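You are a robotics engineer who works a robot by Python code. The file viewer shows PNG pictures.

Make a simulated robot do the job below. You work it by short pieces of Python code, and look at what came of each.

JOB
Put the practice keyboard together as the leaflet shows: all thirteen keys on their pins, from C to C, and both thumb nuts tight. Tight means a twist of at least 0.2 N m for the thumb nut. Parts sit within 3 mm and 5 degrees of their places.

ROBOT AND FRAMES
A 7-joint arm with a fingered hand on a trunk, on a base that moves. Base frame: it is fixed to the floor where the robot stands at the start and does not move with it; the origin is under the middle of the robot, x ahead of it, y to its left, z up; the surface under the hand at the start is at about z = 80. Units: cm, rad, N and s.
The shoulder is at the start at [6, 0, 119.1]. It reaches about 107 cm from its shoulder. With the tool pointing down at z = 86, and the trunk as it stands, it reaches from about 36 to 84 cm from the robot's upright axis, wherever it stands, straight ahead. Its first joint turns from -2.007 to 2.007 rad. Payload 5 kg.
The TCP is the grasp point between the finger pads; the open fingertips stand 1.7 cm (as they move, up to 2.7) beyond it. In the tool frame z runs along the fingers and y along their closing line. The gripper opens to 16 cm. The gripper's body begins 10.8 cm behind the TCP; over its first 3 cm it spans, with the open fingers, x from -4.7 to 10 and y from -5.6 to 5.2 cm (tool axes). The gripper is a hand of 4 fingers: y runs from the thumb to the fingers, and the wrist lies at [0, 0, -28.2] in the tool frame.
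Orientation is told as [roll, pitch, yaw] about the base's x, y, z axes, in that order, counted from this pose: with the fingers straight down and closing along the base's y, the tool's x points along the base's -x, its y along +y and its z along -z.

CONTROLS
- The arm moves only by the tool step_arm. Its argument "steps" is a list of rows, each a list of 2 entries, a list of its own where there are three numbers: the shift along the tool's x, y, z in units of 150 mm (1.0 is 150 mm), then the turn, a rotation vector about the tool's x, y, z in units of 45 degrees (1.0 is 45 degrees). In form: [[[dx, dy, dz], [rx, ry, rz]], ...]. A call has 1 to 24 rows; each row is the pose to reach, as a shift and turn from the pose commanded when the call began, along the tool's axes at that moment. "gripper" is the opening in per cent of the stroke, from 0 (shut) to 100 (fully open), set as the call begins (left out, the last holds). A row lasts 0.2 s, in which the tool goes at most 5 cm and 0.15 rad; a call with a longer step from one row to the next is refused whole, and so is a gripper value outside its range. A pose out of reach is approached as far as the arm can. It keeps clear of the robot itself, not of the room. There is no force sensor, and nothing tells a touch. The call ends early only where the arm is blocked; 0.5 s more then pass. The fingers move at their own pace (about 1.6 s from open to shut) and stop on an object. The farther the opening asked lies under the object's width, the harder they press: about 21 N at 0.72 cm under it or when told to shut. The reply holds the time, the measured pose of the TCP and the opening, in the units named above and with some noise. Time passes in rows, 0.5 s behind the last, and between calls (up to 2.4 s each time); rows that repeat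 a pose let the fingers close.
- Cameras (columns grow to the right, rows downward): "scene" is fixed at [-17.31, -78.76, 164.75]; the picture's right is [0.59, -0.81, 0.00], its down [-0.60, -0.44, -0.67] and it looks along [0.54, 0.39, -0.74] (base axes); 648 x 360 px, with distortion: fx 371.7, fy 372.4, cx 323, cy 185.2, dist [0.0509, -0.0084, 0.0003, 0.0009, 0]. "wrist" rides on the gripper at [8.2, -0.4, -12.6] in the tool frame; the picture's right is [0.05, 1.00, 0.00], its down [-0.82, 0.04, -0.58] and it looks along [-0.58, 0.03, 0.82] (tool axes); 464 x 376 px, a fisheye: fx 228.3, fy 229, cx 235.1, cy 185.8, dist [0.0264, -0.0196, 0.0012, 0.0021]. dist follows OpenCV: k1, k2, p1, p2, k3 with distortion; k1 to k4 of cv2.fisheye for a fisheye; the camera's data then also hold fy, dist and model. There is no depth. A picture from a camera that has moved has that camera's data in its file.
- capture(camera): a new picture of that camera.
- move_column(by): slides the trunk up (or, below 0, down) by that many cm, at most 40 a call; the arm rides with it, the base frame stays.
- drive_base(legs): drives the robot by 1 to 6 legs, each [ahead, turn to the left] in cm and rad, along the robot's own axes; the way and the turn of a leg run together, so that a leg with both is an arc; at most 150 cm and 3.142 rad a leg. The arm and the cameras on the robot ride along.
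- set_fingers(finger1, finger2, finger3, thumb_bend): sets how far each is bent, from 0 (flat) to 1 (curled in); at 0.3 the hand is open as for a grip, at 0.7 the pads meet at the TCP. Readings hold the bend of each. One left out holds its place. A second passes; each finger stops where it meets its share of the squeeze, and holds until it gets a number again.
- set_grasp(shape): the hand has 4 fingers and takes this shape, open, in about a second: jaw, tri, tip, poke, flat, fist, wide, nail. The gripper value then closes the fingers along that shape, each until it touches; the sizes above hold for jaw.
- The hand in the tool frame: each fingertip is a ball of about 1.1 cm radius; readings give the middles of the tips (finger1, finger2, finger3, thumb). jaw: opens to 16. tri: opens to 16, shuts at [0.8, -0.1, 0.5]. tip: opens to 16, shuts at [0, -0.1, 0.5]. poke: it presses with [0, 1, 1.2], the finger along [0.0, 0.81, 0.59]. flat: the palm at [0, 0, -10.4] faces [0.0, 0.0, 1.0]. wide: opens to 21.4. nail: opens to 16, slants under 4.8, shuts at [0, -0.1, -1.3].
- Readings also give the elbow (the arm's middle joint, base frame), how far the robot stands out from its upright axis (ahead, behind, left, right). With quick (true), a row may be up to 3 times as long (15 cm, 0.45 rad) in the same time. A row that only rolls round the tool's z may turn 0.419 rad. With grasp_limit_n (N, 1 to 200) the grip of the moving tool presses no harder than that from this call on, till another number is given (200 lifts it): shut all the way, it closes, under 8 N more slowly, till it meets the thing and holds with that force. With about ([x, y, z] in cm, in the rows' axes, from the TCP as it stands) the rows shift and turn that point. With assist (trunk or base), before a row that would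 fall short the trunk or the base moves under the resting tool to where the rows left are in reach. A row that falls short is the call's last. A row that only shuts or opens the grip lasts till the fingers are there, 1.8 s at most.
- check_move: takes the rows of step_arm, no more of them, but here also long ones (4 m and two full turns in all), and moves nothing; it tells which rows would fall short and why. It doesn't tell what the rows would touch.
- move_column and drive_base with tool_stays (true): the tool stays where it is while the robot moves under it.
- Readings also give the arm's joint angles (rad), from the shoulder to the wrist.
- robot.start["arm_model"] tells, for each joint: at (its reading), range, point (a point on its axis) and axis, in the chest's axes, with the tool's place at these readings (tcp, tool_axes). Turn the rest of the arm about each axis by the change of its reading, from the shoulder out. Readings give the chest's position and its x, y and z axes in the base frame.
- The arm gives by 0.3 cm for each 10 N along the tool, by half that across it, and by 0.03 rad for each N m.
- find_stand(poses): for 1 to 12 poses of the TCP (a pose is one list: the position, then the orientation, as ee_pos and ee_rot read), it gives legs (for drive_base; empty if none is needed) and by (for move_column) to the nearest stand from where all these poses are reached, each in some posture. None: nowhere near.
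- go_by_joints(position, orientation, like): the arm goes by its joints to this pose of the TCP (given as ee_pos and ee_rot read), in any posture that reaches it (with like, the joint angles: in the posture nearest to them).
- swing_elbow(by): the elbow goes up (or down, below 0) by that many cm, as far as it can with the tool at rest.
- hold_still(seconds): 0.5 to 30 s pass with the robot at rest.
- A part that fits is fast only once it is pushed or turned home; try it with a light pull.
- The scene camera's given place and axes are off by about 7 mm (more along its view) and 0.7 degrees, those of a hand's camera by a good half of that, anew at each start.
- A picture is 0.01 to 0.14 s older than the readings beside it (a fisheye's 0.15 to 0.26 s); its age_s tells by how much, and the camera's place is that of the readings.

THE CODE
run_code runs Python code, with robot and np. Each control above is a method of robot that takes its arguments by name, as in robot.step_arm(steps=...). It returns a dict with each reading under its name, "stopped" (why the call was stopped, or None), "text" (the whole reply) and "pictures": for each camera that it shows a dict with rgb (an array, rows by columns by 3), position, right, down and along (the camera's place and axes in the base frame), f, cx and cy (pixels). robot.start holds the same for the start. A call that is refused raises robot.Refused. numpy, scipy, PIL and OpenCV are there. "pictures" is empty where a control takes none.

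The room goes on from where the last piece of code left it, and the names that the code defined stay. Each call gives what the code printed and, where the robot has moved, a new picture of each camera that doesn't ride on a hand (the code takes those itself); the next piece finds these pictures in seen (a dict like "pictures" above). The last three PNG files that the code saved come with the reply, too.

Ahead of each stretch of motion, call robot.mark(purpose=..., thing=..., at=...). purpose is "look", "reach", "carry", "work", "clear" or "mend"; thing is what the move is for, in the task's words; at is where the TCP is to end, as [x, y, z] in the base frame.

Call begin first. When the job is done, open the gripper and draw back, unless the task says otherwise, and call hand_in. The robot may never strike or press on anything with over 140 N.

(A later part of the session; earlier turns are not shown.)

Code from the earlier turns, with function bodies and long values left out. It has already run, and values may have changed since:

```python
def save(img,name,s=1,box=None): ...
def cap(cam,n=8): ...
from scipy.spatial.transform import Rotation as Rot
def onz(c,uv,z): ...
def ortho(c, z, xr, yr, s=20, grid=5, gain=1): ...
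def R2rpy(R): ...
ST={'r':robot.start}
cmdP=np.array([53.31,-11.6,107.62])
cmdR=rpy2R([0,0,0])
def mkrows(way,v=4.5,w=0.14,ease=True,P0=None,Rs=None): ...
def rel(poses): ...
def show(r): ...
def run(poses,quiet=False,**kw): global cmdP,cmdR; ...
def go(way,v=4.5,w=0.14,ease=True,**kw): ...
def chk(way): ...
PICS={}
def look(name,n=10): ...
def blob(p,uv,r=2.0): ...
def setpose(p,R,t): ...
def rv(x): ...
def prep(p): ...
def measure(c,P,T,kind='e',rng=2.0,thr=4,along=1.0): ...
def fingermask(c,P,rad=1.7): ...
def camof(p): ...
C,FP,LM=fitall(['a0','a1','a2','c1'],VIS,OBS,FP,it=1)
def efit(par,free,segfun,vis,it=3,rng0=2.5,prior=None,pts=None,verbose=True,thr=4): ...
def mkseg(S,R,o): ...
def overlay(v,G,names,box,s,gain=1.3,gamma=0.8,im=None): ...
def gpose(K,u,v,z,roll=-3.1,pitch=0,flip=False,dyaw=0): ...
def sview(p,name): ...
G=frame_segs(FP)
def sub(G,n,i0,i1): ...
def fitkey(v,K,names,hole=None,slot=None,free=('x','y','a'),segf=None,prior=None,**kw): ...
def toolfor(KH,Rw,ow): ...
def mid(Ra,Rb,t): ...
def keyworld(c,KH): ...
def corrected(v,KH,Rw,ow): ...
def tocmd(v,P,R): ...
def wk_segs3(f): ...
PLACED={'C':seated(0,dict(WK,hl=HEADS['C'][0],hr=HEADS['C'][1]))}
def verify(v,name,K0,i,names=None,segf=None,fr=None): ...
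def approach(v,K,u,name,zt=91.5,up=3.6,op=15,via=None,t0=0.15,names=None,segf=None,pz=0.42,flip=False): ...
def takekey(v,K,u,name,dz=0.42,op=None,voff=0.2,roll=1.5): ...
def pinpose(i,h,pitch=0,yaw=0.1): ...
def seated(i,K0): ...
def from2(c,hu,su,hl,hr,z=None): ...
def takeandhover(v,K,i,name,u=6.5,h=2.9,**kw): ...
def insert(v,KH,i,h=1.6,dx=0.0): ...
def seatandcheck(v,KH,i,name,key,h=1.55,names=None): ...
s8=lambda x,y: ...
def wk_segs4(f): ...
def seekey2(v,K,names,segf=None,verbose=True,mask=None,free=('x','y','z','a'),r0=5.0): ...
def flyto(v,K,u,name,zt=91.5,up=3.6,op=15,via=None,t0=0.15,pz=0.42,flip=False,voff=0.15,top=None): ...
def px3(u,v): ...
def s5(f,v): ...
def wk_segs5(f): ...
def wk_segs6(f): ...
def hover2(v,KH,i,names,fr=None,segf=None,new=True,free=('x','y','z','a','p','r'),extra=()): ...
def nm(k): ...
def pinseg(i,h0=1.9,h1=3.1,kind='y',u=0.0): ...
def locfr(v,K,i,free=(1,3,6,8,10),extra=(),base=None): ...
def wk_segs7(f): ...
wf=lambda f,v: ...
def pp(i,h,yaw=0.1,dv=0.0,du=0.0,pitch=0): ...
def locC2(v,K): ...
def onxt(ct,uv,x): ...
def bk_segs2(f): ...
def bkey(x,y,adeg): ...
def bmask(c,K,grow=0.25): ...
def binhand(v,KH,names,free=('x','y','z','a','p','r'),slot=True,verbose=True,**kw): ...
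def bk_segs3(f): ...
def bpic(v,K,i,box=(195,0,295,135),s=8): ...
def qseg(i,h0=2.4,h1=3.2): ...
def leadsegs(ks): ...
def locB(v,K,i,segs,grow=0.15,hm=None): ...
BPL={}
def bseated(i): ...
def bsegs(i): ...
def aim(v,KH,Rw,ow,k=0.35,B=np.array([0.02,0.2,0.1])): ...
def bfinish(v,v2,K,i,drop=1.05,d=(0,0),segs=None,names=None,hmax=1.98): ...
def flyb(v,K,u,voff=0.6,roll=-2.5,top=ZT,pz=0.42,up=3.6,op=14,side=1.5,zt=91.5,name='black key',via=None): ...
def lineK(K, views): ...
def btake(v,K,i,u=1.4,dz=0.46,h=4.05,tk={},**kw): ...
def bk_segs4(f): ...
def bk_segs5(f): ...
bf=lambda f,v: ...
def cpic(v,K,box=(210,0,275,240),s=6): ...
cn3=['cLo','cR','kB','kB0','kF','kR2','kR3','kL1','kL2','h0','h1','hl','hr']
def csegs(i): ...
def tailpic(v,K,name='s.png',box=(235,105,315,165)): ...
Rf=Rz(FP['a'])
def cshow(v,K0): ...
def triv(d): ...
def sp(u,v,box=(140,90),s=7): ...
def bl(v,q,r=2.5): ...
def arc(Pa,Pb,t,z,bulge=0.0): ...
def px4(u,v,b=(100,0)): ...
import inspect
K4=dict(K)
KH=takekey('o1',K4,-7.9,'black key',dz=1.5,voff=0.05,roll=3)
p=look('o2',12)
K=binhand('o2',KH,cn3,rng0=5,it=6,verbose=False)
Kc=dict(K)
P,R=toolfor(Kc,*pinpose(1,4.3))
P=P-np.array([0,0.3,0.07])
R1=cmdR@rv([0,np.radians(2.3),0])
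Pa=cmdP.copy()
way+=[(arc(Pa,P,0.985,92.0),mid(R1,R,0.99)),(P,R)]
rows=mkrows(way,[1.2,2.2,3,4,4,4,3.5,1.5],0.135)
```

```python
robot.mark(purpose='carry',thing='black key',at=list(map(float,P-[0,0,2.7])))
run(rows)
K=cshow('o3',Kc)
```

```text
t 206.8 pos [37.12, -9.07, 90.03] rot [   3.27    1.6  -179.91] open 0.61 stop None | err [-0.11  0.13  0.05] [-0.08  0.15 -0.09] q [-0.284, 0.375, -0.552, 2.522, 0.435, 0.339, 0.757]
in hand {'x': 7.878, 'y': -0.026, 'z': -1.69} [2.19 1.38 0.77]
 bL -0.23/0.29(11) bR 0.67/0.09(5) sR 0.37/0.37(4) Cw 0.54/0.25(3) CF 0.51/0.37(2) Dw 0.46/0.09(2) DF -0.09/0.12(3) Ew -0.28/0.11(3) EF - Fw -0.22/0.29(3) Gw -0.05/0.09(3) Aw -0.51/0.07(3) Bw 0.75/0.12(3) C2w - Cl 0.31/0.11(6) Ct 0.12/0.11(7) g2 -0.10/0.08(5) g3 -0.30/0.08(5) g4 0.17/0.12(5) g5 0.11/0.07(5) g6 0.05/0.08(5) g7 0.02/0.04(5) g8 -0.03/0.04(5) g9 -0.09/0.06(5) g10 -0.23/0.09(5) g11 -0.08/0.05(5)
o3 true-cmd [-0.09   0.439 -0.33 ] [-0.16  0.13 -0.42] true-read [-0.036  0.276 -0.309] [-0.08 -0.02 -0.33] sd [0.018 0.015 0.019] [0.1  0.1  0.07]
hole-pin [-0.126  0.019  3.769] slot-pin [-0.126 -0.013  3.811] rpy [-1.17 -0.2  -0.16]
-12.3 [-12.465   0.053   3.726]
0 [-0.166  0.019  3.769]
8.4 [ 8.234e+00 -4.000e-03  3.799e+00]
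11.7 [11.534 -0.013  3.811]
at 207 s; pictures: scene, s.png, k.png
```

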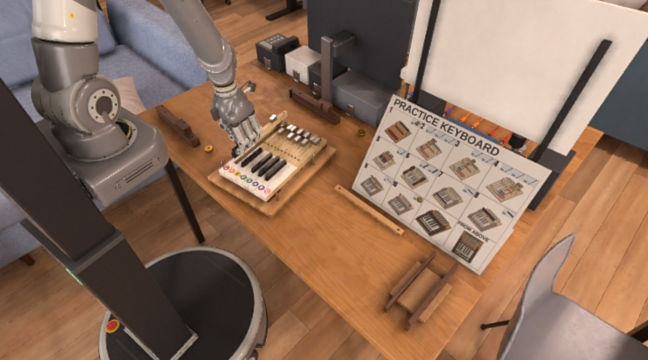

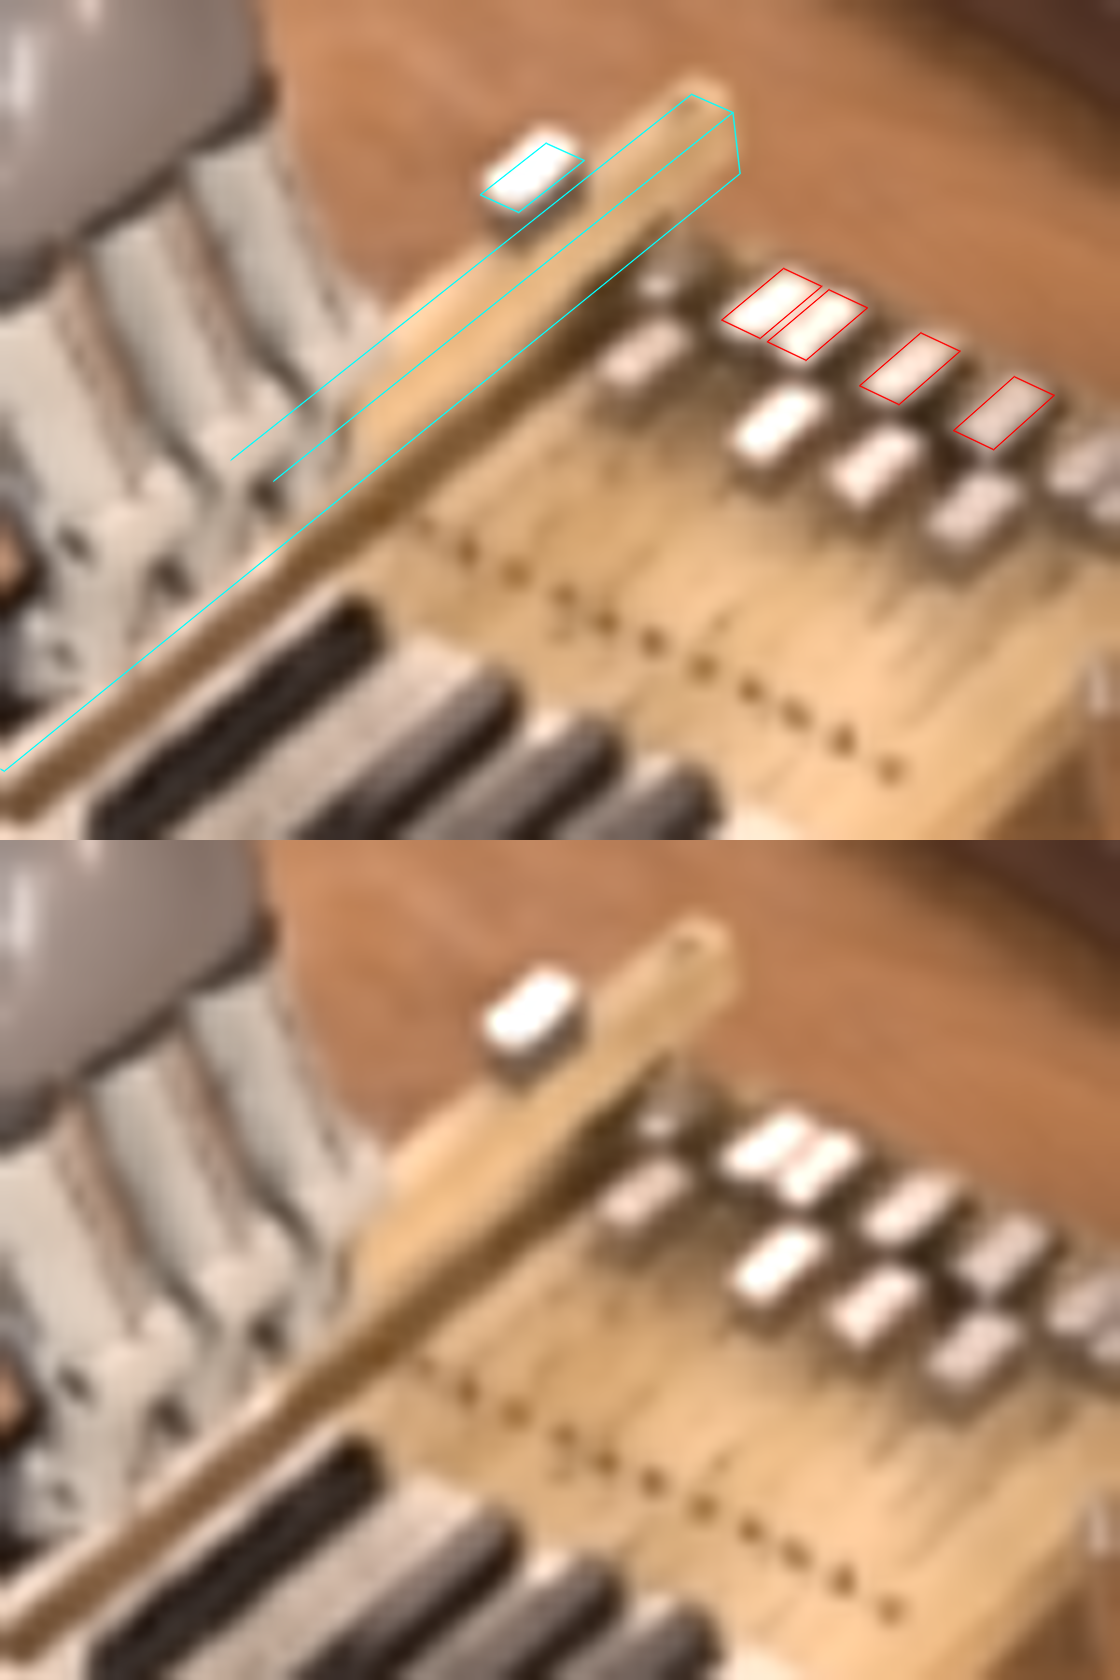

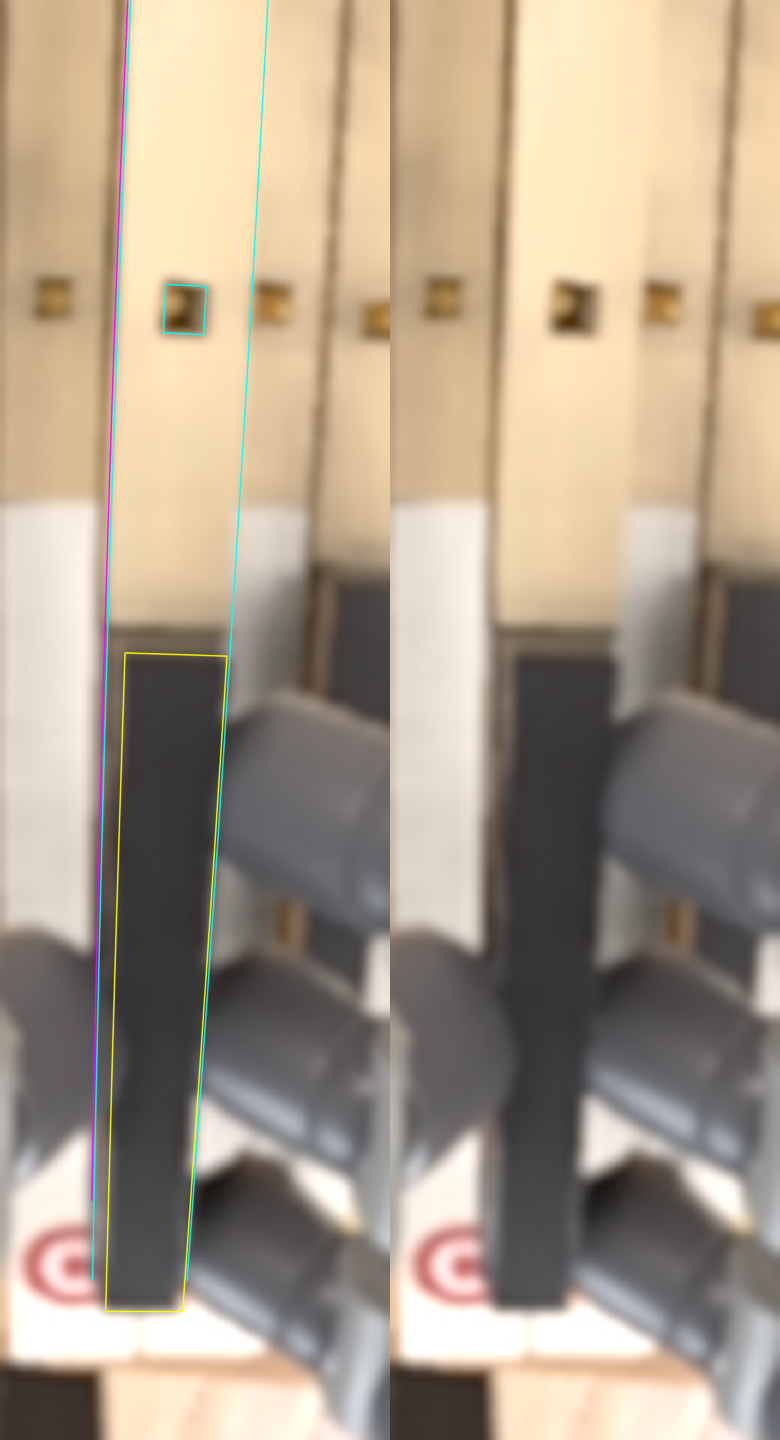

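```python
Kh=dict(K); Kh['r']=np.radians(2.8)
Pt,Rt=corrected('o3',Kh,*pp(1,2.45,yaw=-0.2,dv=0.01,du=0.0))
print(Pt-cmdP,np.degrees(Rot.from_matrix(Rt@cmdR.T).as_rotvec()))
go([(np.r_[Pt[:2],cmdP[2]-0.1],Rt),(Pt,Rt)],v=[0.2,0.45])
K=cshow('o4',K)
```

```text
[ 0.13794457 -0.06346916 -1.28871805] [ 0.56416132  0.20761919 -0.04062341]
t 208.1 pos [37.37, -9.17, 88.75] rot [   2.69    1.55 -180.02] open 0.61 stop None | err [-0.    0.1   0.06] [-0.08 -0.   -0.15] q [-0.202, 0.408, -0.475, 2.513, 0.499, 0.309, 0.7]
in hand {'x': 7.884, 'y': -0.026, 'z': -1.674} [2.33 1.39 0.77]
 bL -0.12/0.11(10) bR - sR 0.26/0.63(4) Cw 0.41/0.21(3) CF 0.30/0.13(4) Dw 0.11/0.34(2) DF -0.24/0.12(4) Ew -0.04/0.09(3) EF - Fw -0.29/0.31(3) Gw -0.34/0.25(3) Aw 0.04/0.17(3) Bw 0.89/0.12(2) C2w - Cl 0.15/0.17(5) Ct 0.19/0.23(7) g2 -0.14/0.11(5) g3 -0.35/0.15(5) g4 0.10/0.15(5) g5 0.12/0.07(5) g6 0.06/0.08(5) g7 0.04/0.04(5) g8 0.06/0.06(5) g9 -0.01/0.05(5) g10 -0.12/0.08(5) g11 0.01/0.07(5)
o4 true-cmd [-0.011  0.452 -0.126] [ 0.15  0.04 -0.43] true-read [-0.042  0.301 -0.108] [ 0.23  0.04 -0.28] sd [0.015 0.013 0.015] [0.09 0.09 0.07]
hole-pin [0.09  0.015 2.683] slot-pin [ 0.09  -0.028  2.701] rpy [-0.15 -0.09 -0.21]
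-12.3 [-12.25    0.06    2.665]
0 [0.05  0.015 2.683]
8.4 [ 8.45  -0.016  2.696]
11.7 [11.75  -0.028  2.701]
at 208 s; pictures: scene, s.png, k.png
```

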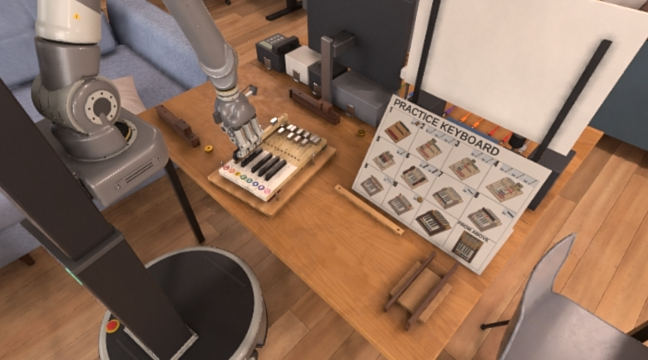

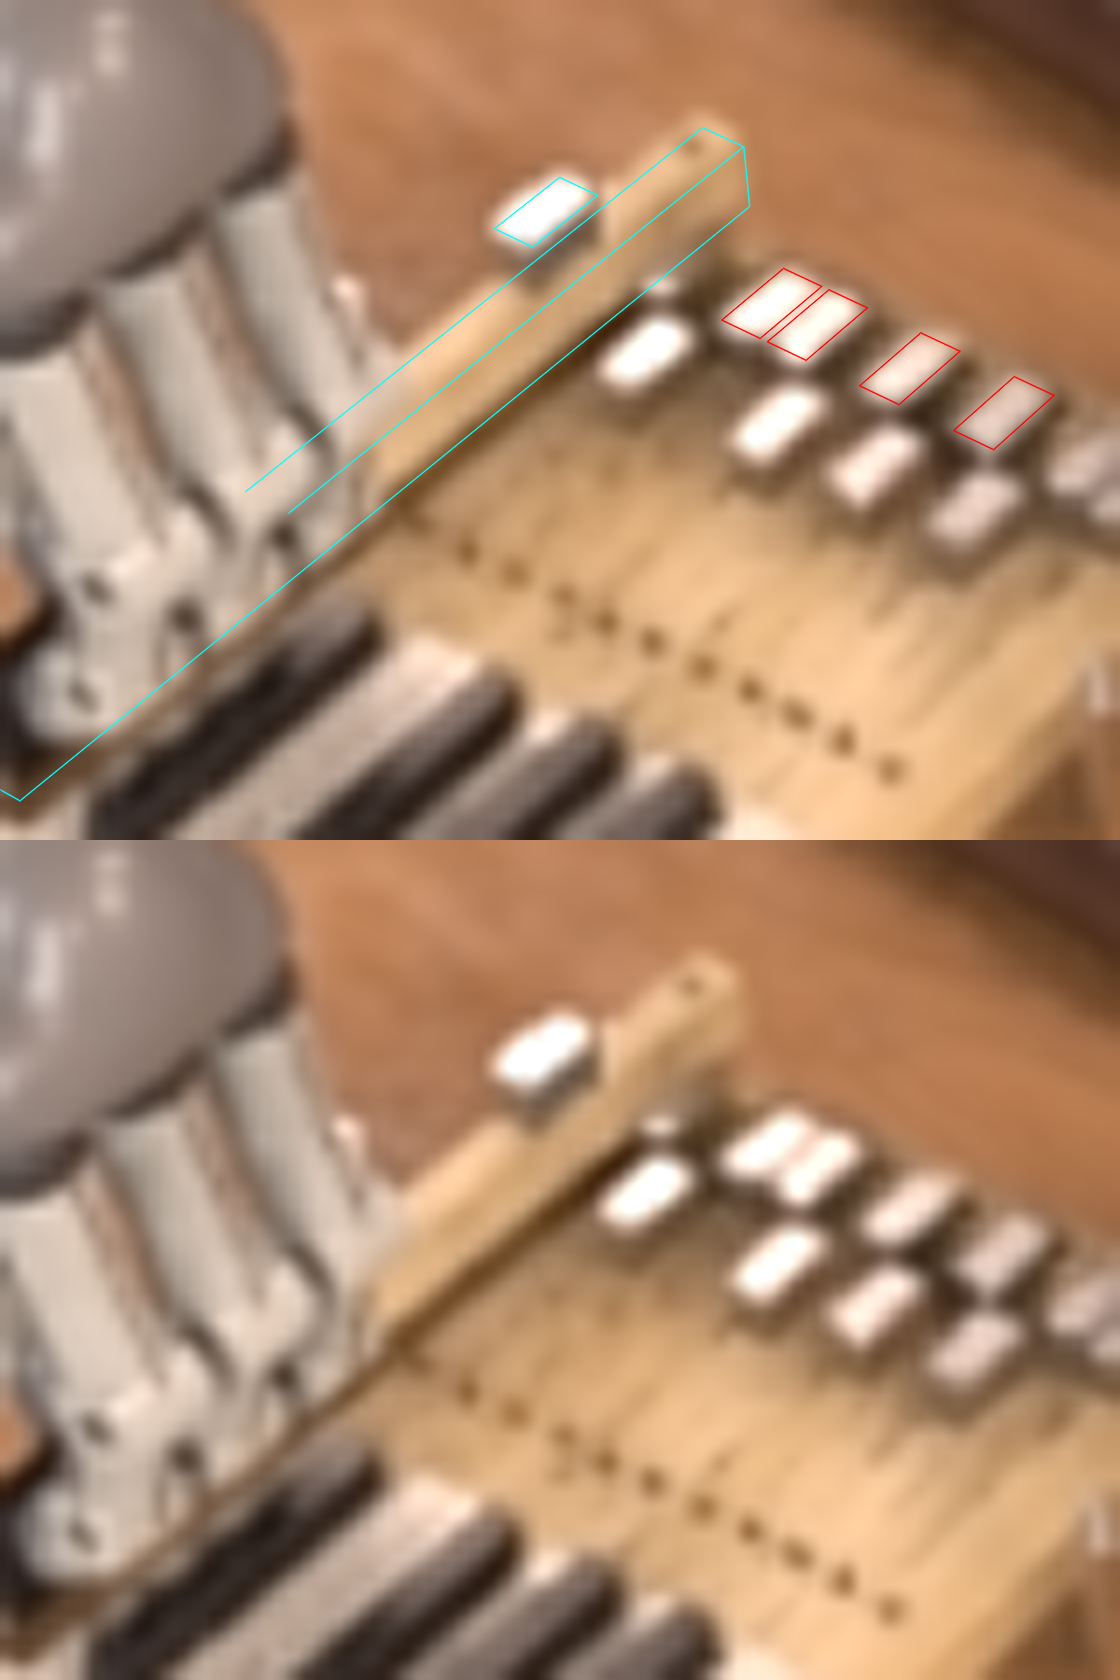

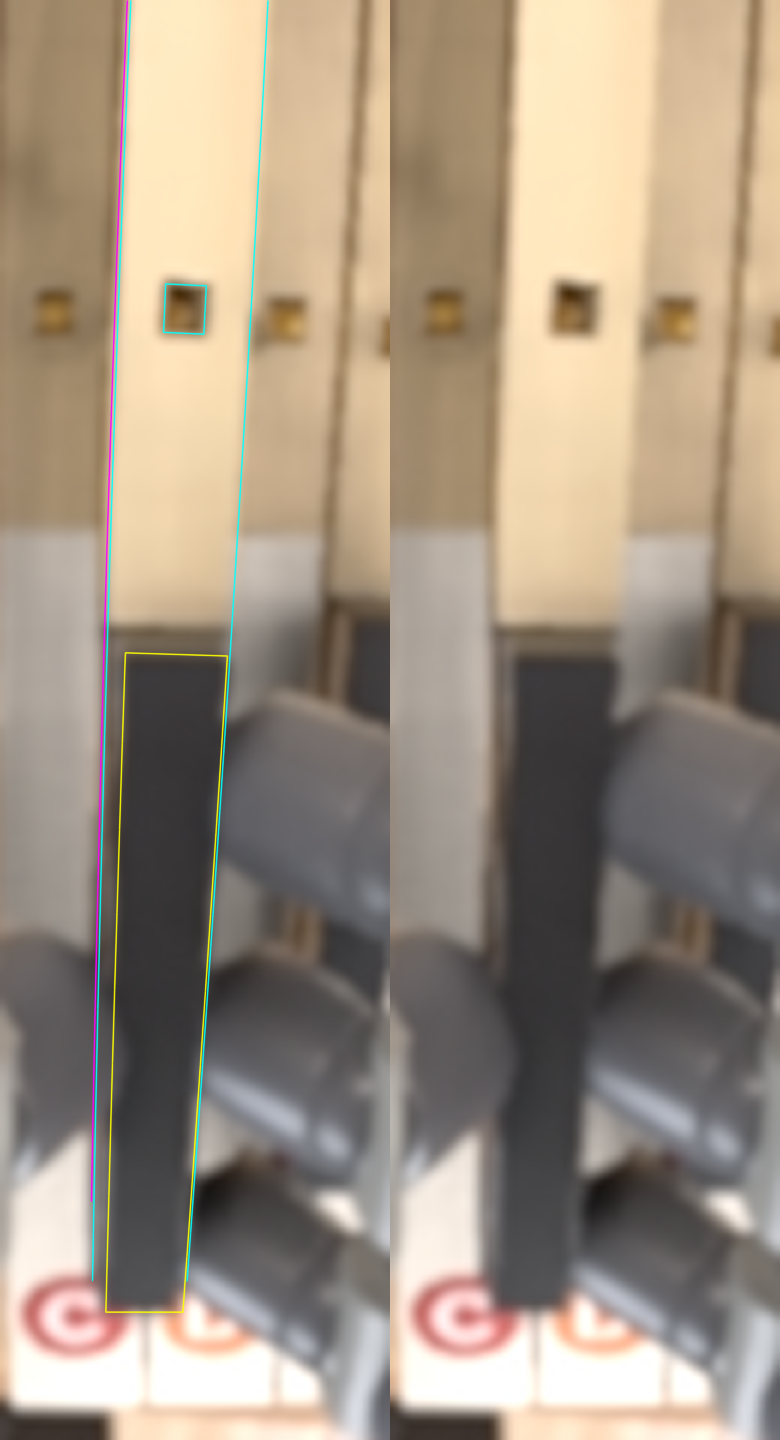

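```python
Pt=cmdP+Rf@[-0.06,0.0,-1.3]
go([(Pt,cmdR)],v=0.45)
K=cshow('o5',K)
```

```text
t 209.4 pos [37.11, -9.22, 87.45] rot [   2.69    1.55 -180.02] open 0.61 stop None | err [-0.2   0.05  0.06] [-0.08 -0.   -0.15] q [-0.131, 0.44, -0.405, 2.512, 0.559, 0.262, 0.661]
in hand {'x': 7.886, 'y': 0.003, 'z': -1.666} [2.95 1.35 0.84]
 bL - bR 0.34/0.05(5) sR 0.19/0.21(5) Cw 0.30/0.24(3) CF 0.05/0.07(4) Dw -0.45/0.42(2) DF -0.07/0.20(4) Ew -0.57/0.14(3) EF -0.35/0.22(2) Fw 0.01/0.06(3) Gw 0.20/0.07(3) Aw 0.03/0.13(3) Bw 0.96/0.17(3) C2w - Cl - Ct - g2 - g3 - g4 0.11/0.04(5) g5 -0.05/0.02(5) g6 -0.01/0.05(5) g7 -0.01/0.08(5) g8 -0.00/0.11(5) g9 -0.06/0.05(5) g10 -0.22/0.05(5) g11 -0.02/0.06(5)
o5 true-cmd [-0.108  0.293 -0.301] [-0.38  0.56 -0.48] true-read [ 0.036  0.291 -0.303] [-0.31  0.56 -0.33] sd [0.014 0.023 0.034] [0.14 0.14 0.07]
hole-pin [-0.095 -0.131  1.143] slot-pin [-0.096 -0.171  1.062] rpy [-0.07  0.4  -0.2 ]
-12.3 [-12.435  -0.089   1.229]
0 [-0.135 -0.131  1.143]
8.4 [ 8.265 -0.16   1.085]
11.7 [11.564 -0.171  1.062]
at 209 s; pictures: scene, s.png, k.png
```

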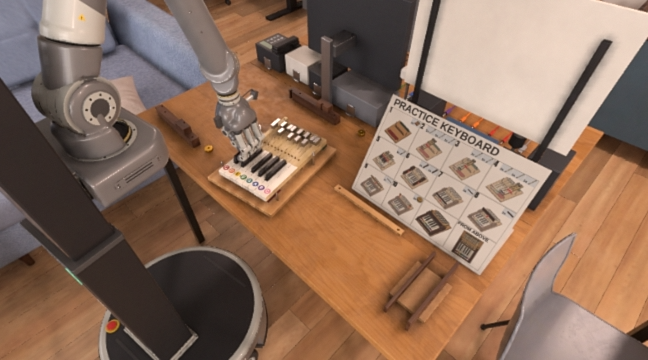

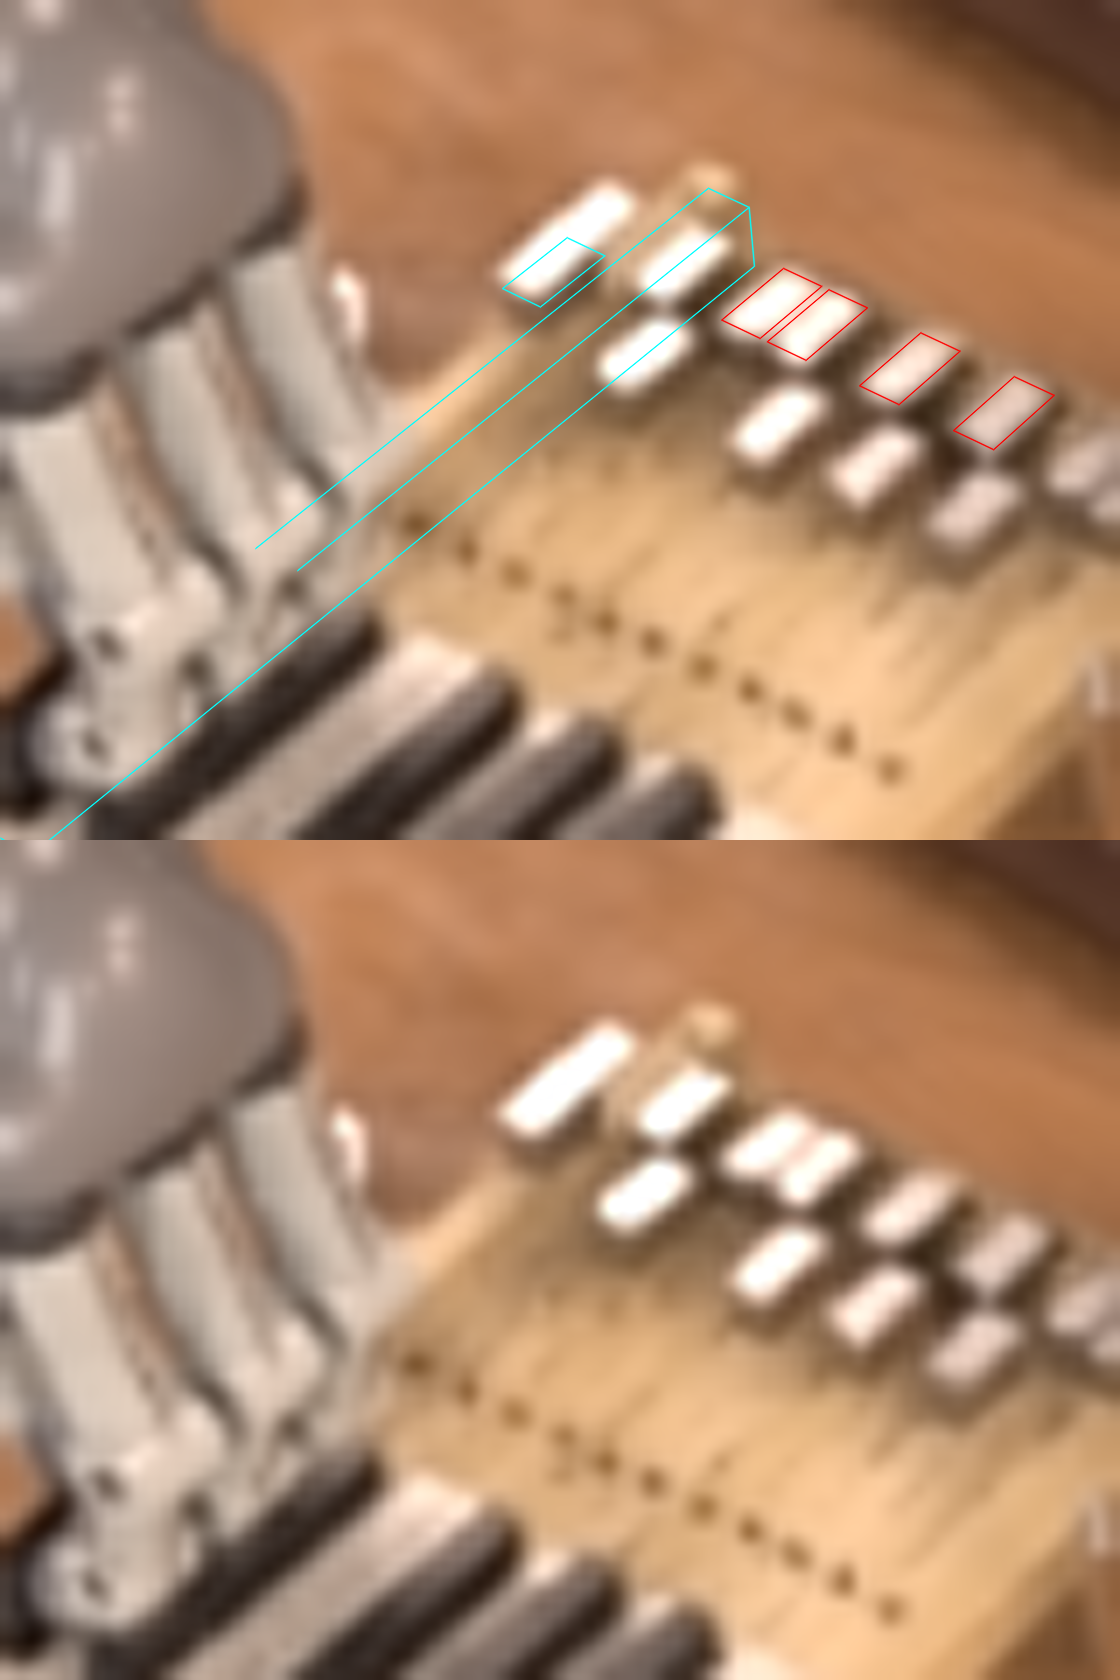

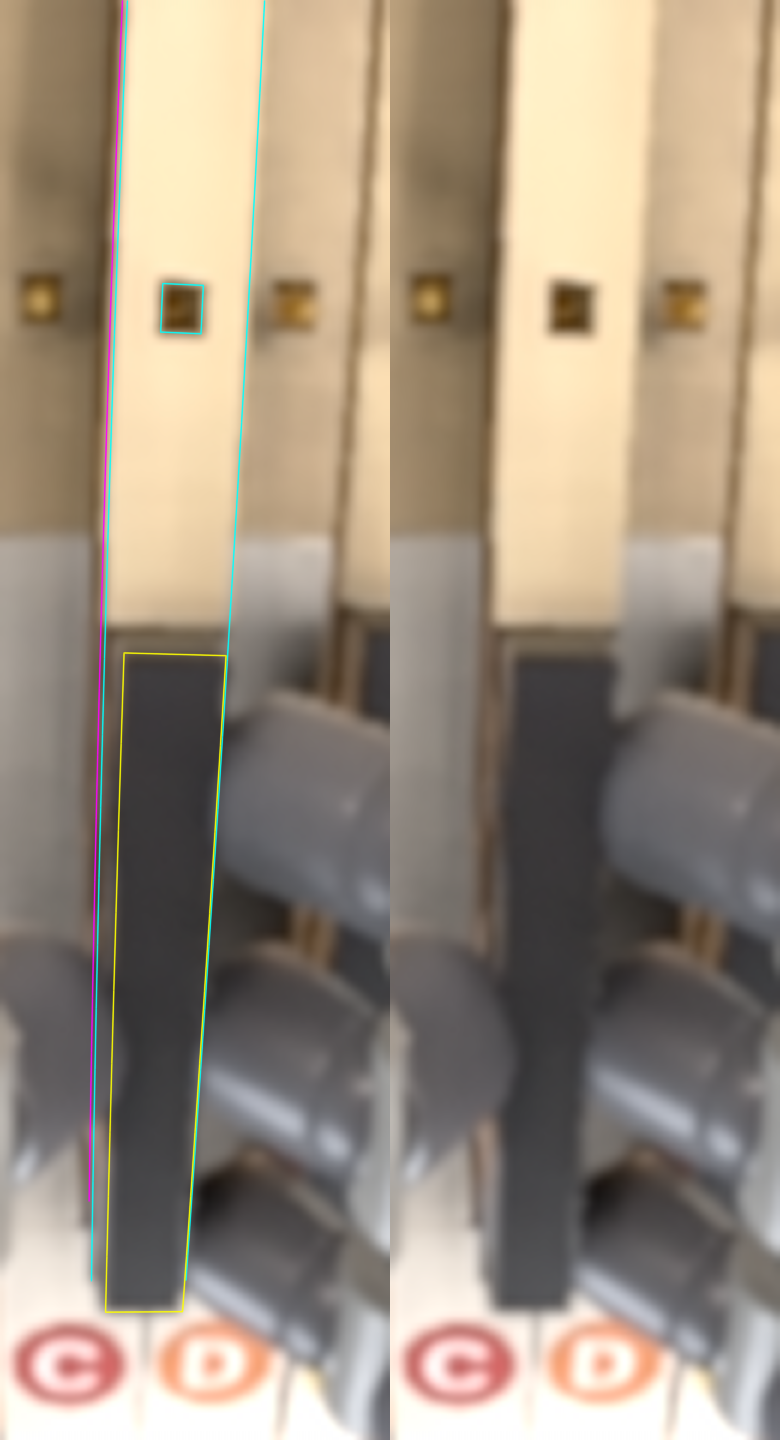

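```python
robot.mark(purpose='clear',thing='black key',at=list(map(float,cmdP+[0,0,4.6])))
run([(cmdP,cmdR)]*2+mkrows([(cmdP+[0,0,4.6],cmdR)],2.0),gripper=12)
BPL[1]=bseated(1)
p=look('o6',12); save(p['rgb'],'w.png',3)
ps=cap('scene',12); cs=sview(ps,'S13'); save(ps['rgb'],'s.png',8,box=(200,100,345,225))
```

```text
t 211.7 pos [37.17, -9.18, 91.9] rot [  2.46   1.78 180.02] open 1.91 stop None | err [-0.14  0.09 -0.09] [ 0.15 -0.23 -0.09] q [-0.346, 0.316, -0.635, 2.519, 0.337, 0.414, 0.792]
at 212 s; pictures: scene, w.png, s.png
```

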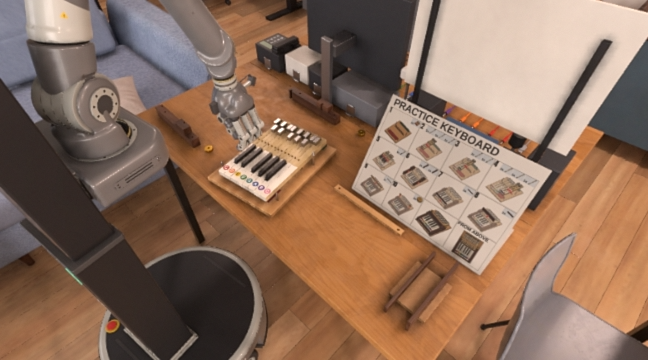

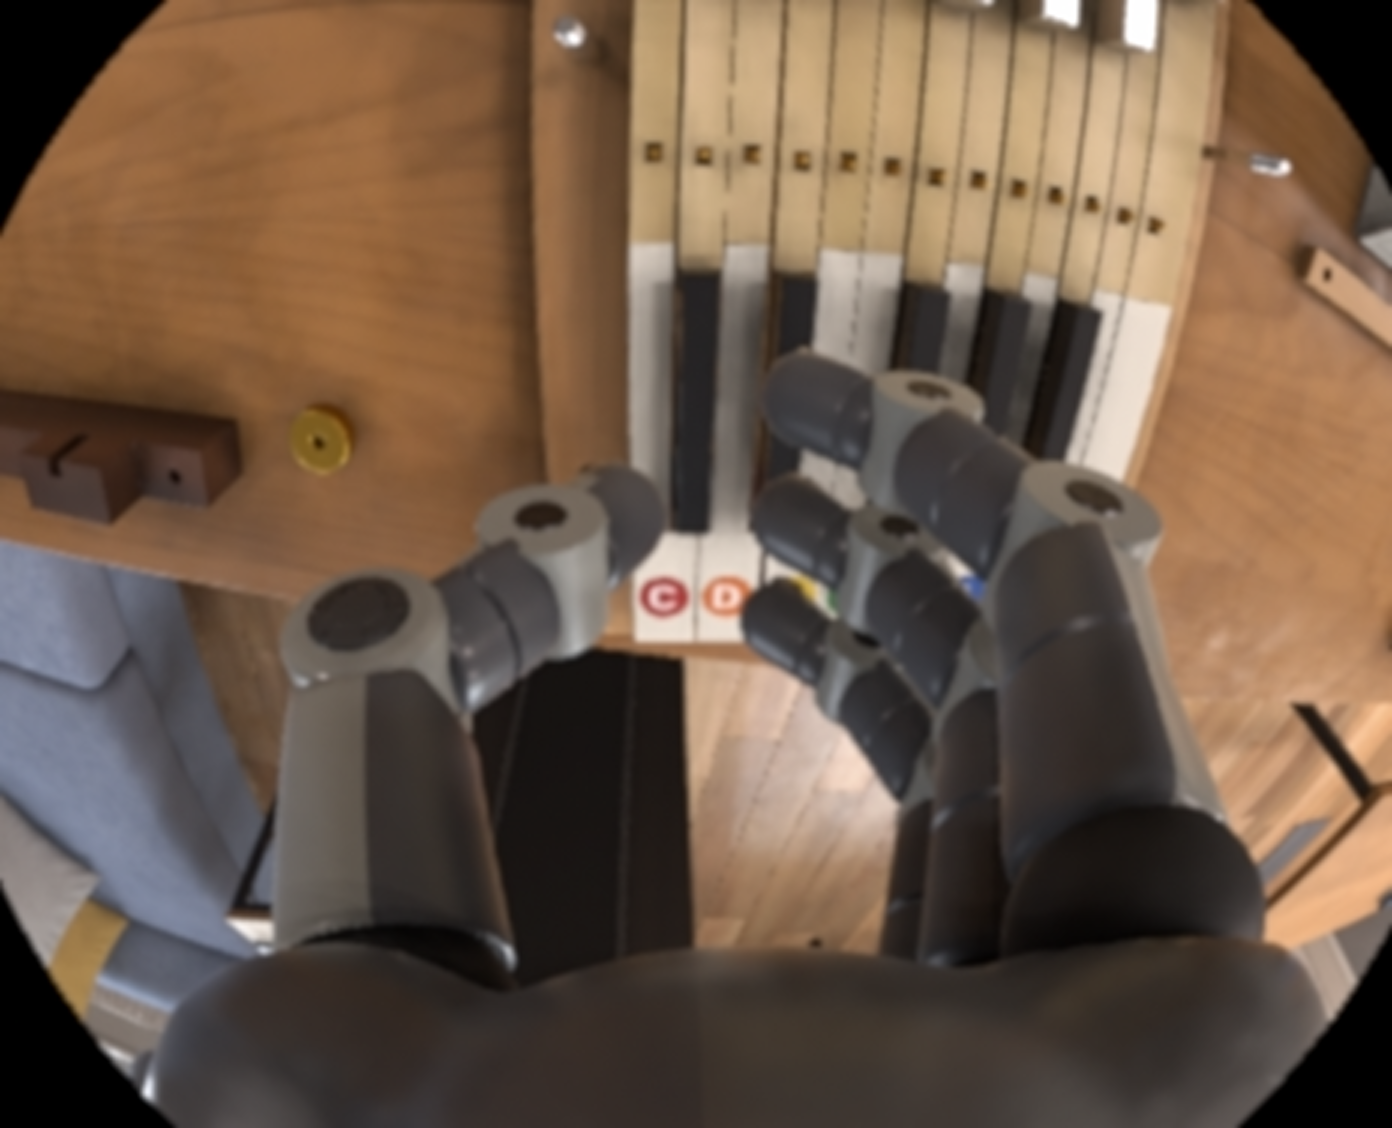

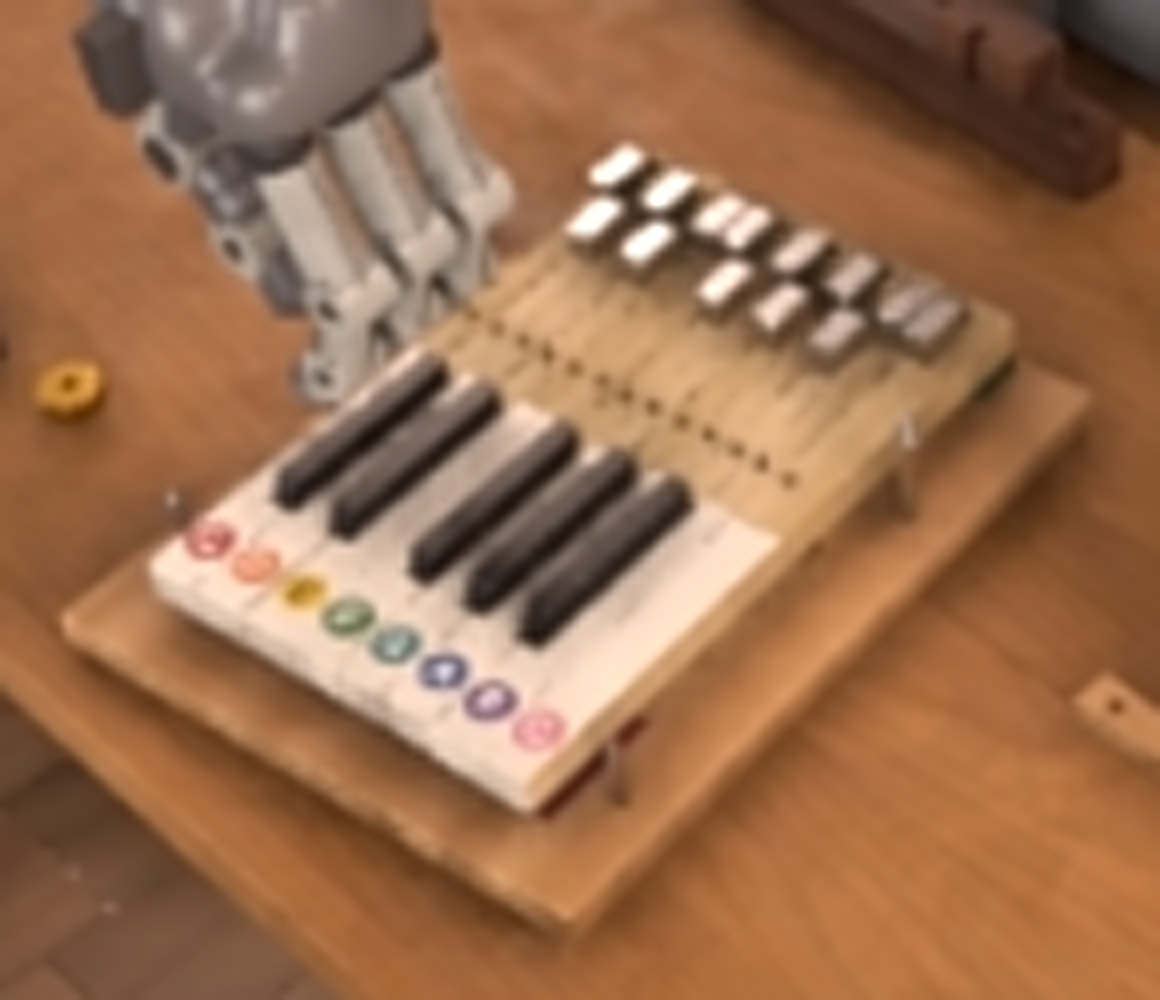

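```python
print(list(PICS.keys()))
print([k for k in C.keys()])
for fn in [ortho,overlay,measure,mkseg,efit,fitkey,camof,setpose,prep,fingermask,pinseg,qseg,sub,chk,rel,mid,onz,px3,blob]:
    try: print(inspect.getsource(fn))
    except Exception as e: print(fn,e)
print({k:(len(v[0]),v[2]) for k,v in G.items()})
ps=cap('scene',30); save(ps['rgb'],'s.png',7,box=(345,85,550,280))
```

```text
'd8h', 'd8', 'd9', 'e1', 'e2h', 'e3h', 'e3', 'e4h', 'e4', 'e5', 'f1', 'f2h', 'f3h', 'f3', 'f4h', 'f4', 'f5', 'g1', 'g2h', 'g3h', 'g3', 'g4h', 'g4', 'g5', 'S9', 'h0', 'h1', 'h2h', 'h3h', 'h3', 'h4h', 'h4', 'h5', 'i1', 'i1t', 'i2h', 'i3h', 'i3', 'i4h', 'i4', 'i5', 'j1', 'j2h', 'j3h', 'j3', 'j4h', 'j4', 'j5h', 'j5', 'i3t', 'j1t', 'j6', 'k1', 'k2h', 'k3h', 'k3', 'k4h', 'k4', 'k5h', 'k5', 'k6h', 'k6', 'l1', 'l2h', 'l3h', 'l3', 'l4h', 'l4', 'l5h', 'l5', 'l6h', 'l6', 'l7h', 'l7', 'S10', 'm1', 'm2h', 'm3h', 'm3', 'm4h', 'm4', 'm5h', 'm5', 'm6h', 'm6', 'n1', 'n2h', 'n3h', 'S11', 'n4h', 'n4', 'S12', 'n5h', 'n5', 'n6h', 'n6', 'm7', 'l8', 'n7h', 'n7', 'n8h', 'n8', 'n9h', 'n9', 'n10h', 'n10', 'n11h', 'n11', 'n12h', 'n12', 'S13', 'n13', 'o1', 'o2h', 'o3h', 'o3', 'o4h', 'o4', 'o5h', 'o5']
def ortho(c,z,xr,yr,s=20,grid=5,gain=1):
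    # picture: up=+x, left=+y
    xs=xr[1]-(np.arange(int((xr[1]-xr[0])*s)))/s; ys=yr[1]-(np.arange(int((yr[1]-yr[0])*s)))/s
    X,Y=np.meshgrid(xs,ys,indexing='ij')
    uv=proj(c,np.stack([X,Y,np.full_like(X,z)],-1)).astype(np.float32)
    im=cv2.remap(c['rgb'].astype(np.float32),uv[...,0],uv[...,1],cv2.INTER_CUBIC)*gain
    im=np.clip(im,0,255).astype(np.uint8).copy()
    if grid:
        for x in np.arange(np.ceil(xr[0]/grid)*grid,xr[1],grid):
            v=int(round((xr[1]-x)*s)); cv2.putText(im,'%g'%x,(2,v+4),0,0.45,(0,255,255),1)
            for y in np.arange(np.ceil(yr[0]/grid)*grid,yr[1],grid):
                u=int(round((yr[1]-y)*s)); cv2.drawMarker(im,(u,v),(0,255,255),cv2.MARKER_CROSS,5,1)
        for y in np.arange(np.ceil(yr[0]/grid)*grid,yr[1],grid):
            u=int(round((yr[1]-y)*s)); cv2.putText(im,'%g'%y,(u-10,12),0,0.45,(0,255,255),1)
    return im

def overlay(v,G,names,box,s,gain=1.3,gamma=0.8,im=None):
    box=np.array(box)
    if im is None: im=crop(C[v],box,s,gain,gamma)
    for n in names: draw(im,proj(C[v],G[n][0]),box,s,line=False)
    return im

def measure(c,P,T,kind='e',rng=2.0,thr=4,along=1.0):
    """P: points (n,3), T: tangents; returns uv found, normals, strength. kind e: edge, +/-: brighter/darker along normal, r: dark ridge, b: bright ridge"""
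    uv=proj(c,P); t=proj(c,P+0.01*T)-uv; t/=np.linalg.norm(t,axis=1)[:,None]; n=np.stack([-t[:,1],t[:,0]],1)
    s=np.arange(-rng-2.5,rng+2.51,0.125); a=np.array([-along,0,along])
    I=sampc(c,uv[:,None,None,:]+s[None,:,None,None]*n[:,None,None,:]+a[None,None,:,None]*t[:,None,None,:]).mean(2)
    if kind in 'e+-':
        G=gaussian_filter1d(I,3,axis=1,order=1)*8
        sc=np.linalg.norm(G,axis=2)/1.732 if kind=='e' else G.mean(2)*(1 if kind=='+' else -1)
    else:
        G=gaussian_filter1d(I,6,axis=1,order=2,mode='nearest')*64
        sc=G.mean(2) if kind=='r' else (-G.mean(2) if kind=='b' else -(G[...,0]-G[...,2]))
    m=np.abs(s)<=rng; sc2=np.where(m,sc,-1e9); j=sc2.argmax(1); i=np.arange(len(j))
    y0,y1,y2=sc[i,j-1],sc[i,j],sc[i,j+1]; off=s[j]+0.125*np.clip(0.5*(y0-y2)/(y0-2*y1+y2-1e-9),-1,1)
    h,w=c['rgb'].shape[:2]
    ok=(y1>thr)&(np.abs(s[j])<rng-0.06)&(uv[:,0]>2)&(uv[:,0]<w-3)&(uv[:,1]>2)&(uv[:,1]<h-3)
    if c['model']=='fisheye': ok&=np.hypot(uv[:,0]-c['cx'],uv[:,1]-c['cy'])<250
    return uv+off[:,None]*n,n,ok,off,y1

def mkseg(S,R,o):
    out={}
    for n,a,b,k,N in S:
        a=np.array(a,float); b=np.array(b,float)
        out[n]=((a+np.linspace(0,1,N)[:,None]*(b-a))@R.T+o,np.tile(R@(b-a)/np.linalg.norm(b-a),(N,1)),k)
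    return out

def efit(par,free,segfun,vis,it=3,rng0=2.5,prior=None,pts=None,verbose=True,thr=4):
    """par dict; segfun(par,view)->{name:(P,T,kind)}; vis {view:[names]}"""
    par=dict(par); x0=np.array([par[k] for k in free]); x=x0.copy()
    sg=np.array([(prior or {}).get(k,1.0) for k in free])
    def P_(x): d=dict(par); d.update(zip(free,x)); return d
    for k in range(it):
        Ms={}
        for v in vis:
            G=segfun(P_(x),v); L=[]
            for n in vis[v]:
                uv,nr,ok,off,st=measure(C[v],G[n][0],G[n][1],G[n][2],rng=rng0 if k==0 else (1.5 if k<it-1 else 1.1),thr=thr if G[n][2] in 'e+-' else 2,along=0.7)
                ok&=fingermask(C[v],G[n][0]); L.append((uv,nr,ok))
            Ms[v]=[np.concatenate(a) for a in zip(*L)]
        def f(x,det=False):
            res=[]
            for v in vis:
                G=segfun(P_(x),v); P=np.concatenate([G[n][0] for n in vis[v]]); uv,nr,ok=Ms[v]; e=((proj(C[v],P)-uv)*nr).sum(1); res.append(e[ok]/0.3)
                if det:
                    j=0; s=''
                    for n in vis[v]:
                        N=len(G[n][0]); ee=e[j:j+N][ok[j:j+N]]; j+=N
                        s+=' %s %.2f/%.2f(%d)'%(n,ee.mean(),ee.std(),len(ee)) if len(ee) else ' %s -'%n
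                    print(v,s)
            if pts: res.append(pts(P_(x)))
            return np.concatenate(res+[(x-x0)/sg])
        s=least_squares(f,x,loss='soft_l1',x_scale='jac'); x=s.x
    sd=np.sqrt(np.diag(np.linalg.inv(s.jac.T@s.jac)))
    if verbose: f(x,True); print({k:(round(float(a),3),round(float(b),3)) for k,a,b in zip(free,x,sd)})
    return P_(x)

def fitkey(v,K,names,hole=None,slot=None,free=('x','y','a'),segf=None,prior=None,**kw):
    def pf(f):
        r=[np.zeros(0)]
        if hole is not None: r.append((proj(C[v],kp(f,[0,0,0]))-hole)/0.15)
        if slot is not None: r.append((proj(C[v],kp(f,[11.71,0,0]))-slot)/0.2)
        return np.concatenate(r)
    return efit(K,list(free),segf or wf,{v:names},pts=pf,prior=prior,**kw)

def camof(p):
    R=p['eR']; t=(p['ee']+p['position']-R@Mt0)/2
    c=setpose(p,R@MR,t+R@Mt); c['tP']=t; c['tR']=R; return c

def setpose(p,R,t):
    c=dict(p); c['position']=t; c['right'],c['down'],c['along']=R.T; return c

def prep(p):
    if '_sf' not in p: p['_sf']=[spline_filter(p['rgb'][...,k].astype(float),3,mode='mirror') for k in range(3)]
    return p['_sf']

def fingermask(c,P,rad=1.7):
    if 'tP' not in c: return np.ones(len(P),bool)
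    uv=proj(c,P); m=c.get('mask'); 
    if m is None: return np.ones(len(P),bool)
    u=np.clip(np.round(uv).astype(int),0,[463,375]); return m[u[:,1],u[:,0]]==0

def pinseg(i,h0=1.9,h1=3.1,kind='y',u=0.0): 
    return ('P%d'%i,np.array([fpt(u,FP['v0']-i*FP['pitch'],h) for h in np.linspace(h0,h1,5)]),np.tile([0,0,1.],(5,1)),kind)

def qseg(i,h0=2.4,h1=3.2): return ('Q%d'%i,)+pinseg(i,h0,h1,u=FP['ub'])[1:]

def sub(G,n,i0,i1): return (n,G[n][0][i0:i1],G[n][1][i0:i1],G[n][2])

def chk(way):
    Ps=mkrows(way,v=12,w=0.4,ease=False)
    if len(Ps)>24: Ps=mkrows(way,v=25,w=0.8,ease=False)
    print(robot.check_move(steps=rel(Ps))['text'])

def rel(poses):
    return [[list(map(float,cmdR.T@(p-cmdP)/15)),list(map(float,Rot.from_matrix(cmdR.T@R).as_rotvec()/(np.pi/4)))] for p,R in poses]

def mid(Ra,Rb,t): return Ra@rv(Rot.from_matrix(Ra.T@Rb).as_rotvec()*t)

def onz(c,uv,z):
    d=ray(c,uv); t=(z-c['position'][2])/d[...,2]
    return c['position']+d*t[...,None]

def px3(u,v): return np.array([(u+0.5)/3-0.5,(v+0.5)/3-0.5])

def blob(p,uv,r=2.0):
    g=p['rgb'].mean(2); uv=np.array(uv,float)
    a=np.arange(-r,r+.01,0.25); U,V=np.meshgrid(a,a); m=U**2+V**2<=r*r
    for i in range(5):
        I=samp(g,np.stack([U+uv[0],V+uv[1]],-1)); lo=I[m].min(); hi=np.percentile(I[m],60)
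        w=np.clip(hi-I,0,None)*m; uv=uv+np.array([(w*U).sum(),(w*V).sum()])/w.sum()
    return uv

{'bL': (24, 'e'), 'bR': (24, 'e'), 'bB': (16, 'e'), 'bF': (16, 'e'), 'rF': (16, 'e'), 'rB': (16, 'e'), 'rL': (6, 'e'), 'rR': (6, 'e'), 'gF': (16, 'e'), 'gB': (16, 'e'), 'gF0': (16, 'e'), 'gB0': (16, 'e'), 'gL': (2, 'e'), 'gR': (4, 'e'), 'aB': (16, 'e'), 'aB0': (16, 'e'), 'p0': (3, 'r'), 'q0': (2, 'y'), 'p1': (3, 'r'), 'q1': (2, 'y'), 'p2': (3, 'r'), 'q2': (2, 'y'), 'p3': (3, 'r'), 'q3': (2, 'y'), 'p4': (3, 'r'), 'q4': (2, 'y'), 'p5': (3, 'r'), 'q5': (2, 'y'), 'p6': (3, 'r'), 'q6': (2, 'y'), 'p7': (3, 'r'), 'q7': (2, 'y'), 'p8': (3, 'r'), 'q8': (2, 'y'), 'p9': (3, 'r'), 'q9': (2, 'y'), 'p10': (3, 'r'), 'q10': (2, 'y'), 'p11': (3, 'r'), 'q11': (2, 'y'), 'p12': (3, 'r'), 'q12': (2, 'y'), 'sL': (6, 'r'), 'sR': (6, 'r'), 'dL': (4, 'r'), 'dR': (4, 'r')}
at 212 s; pictures: s.png
```

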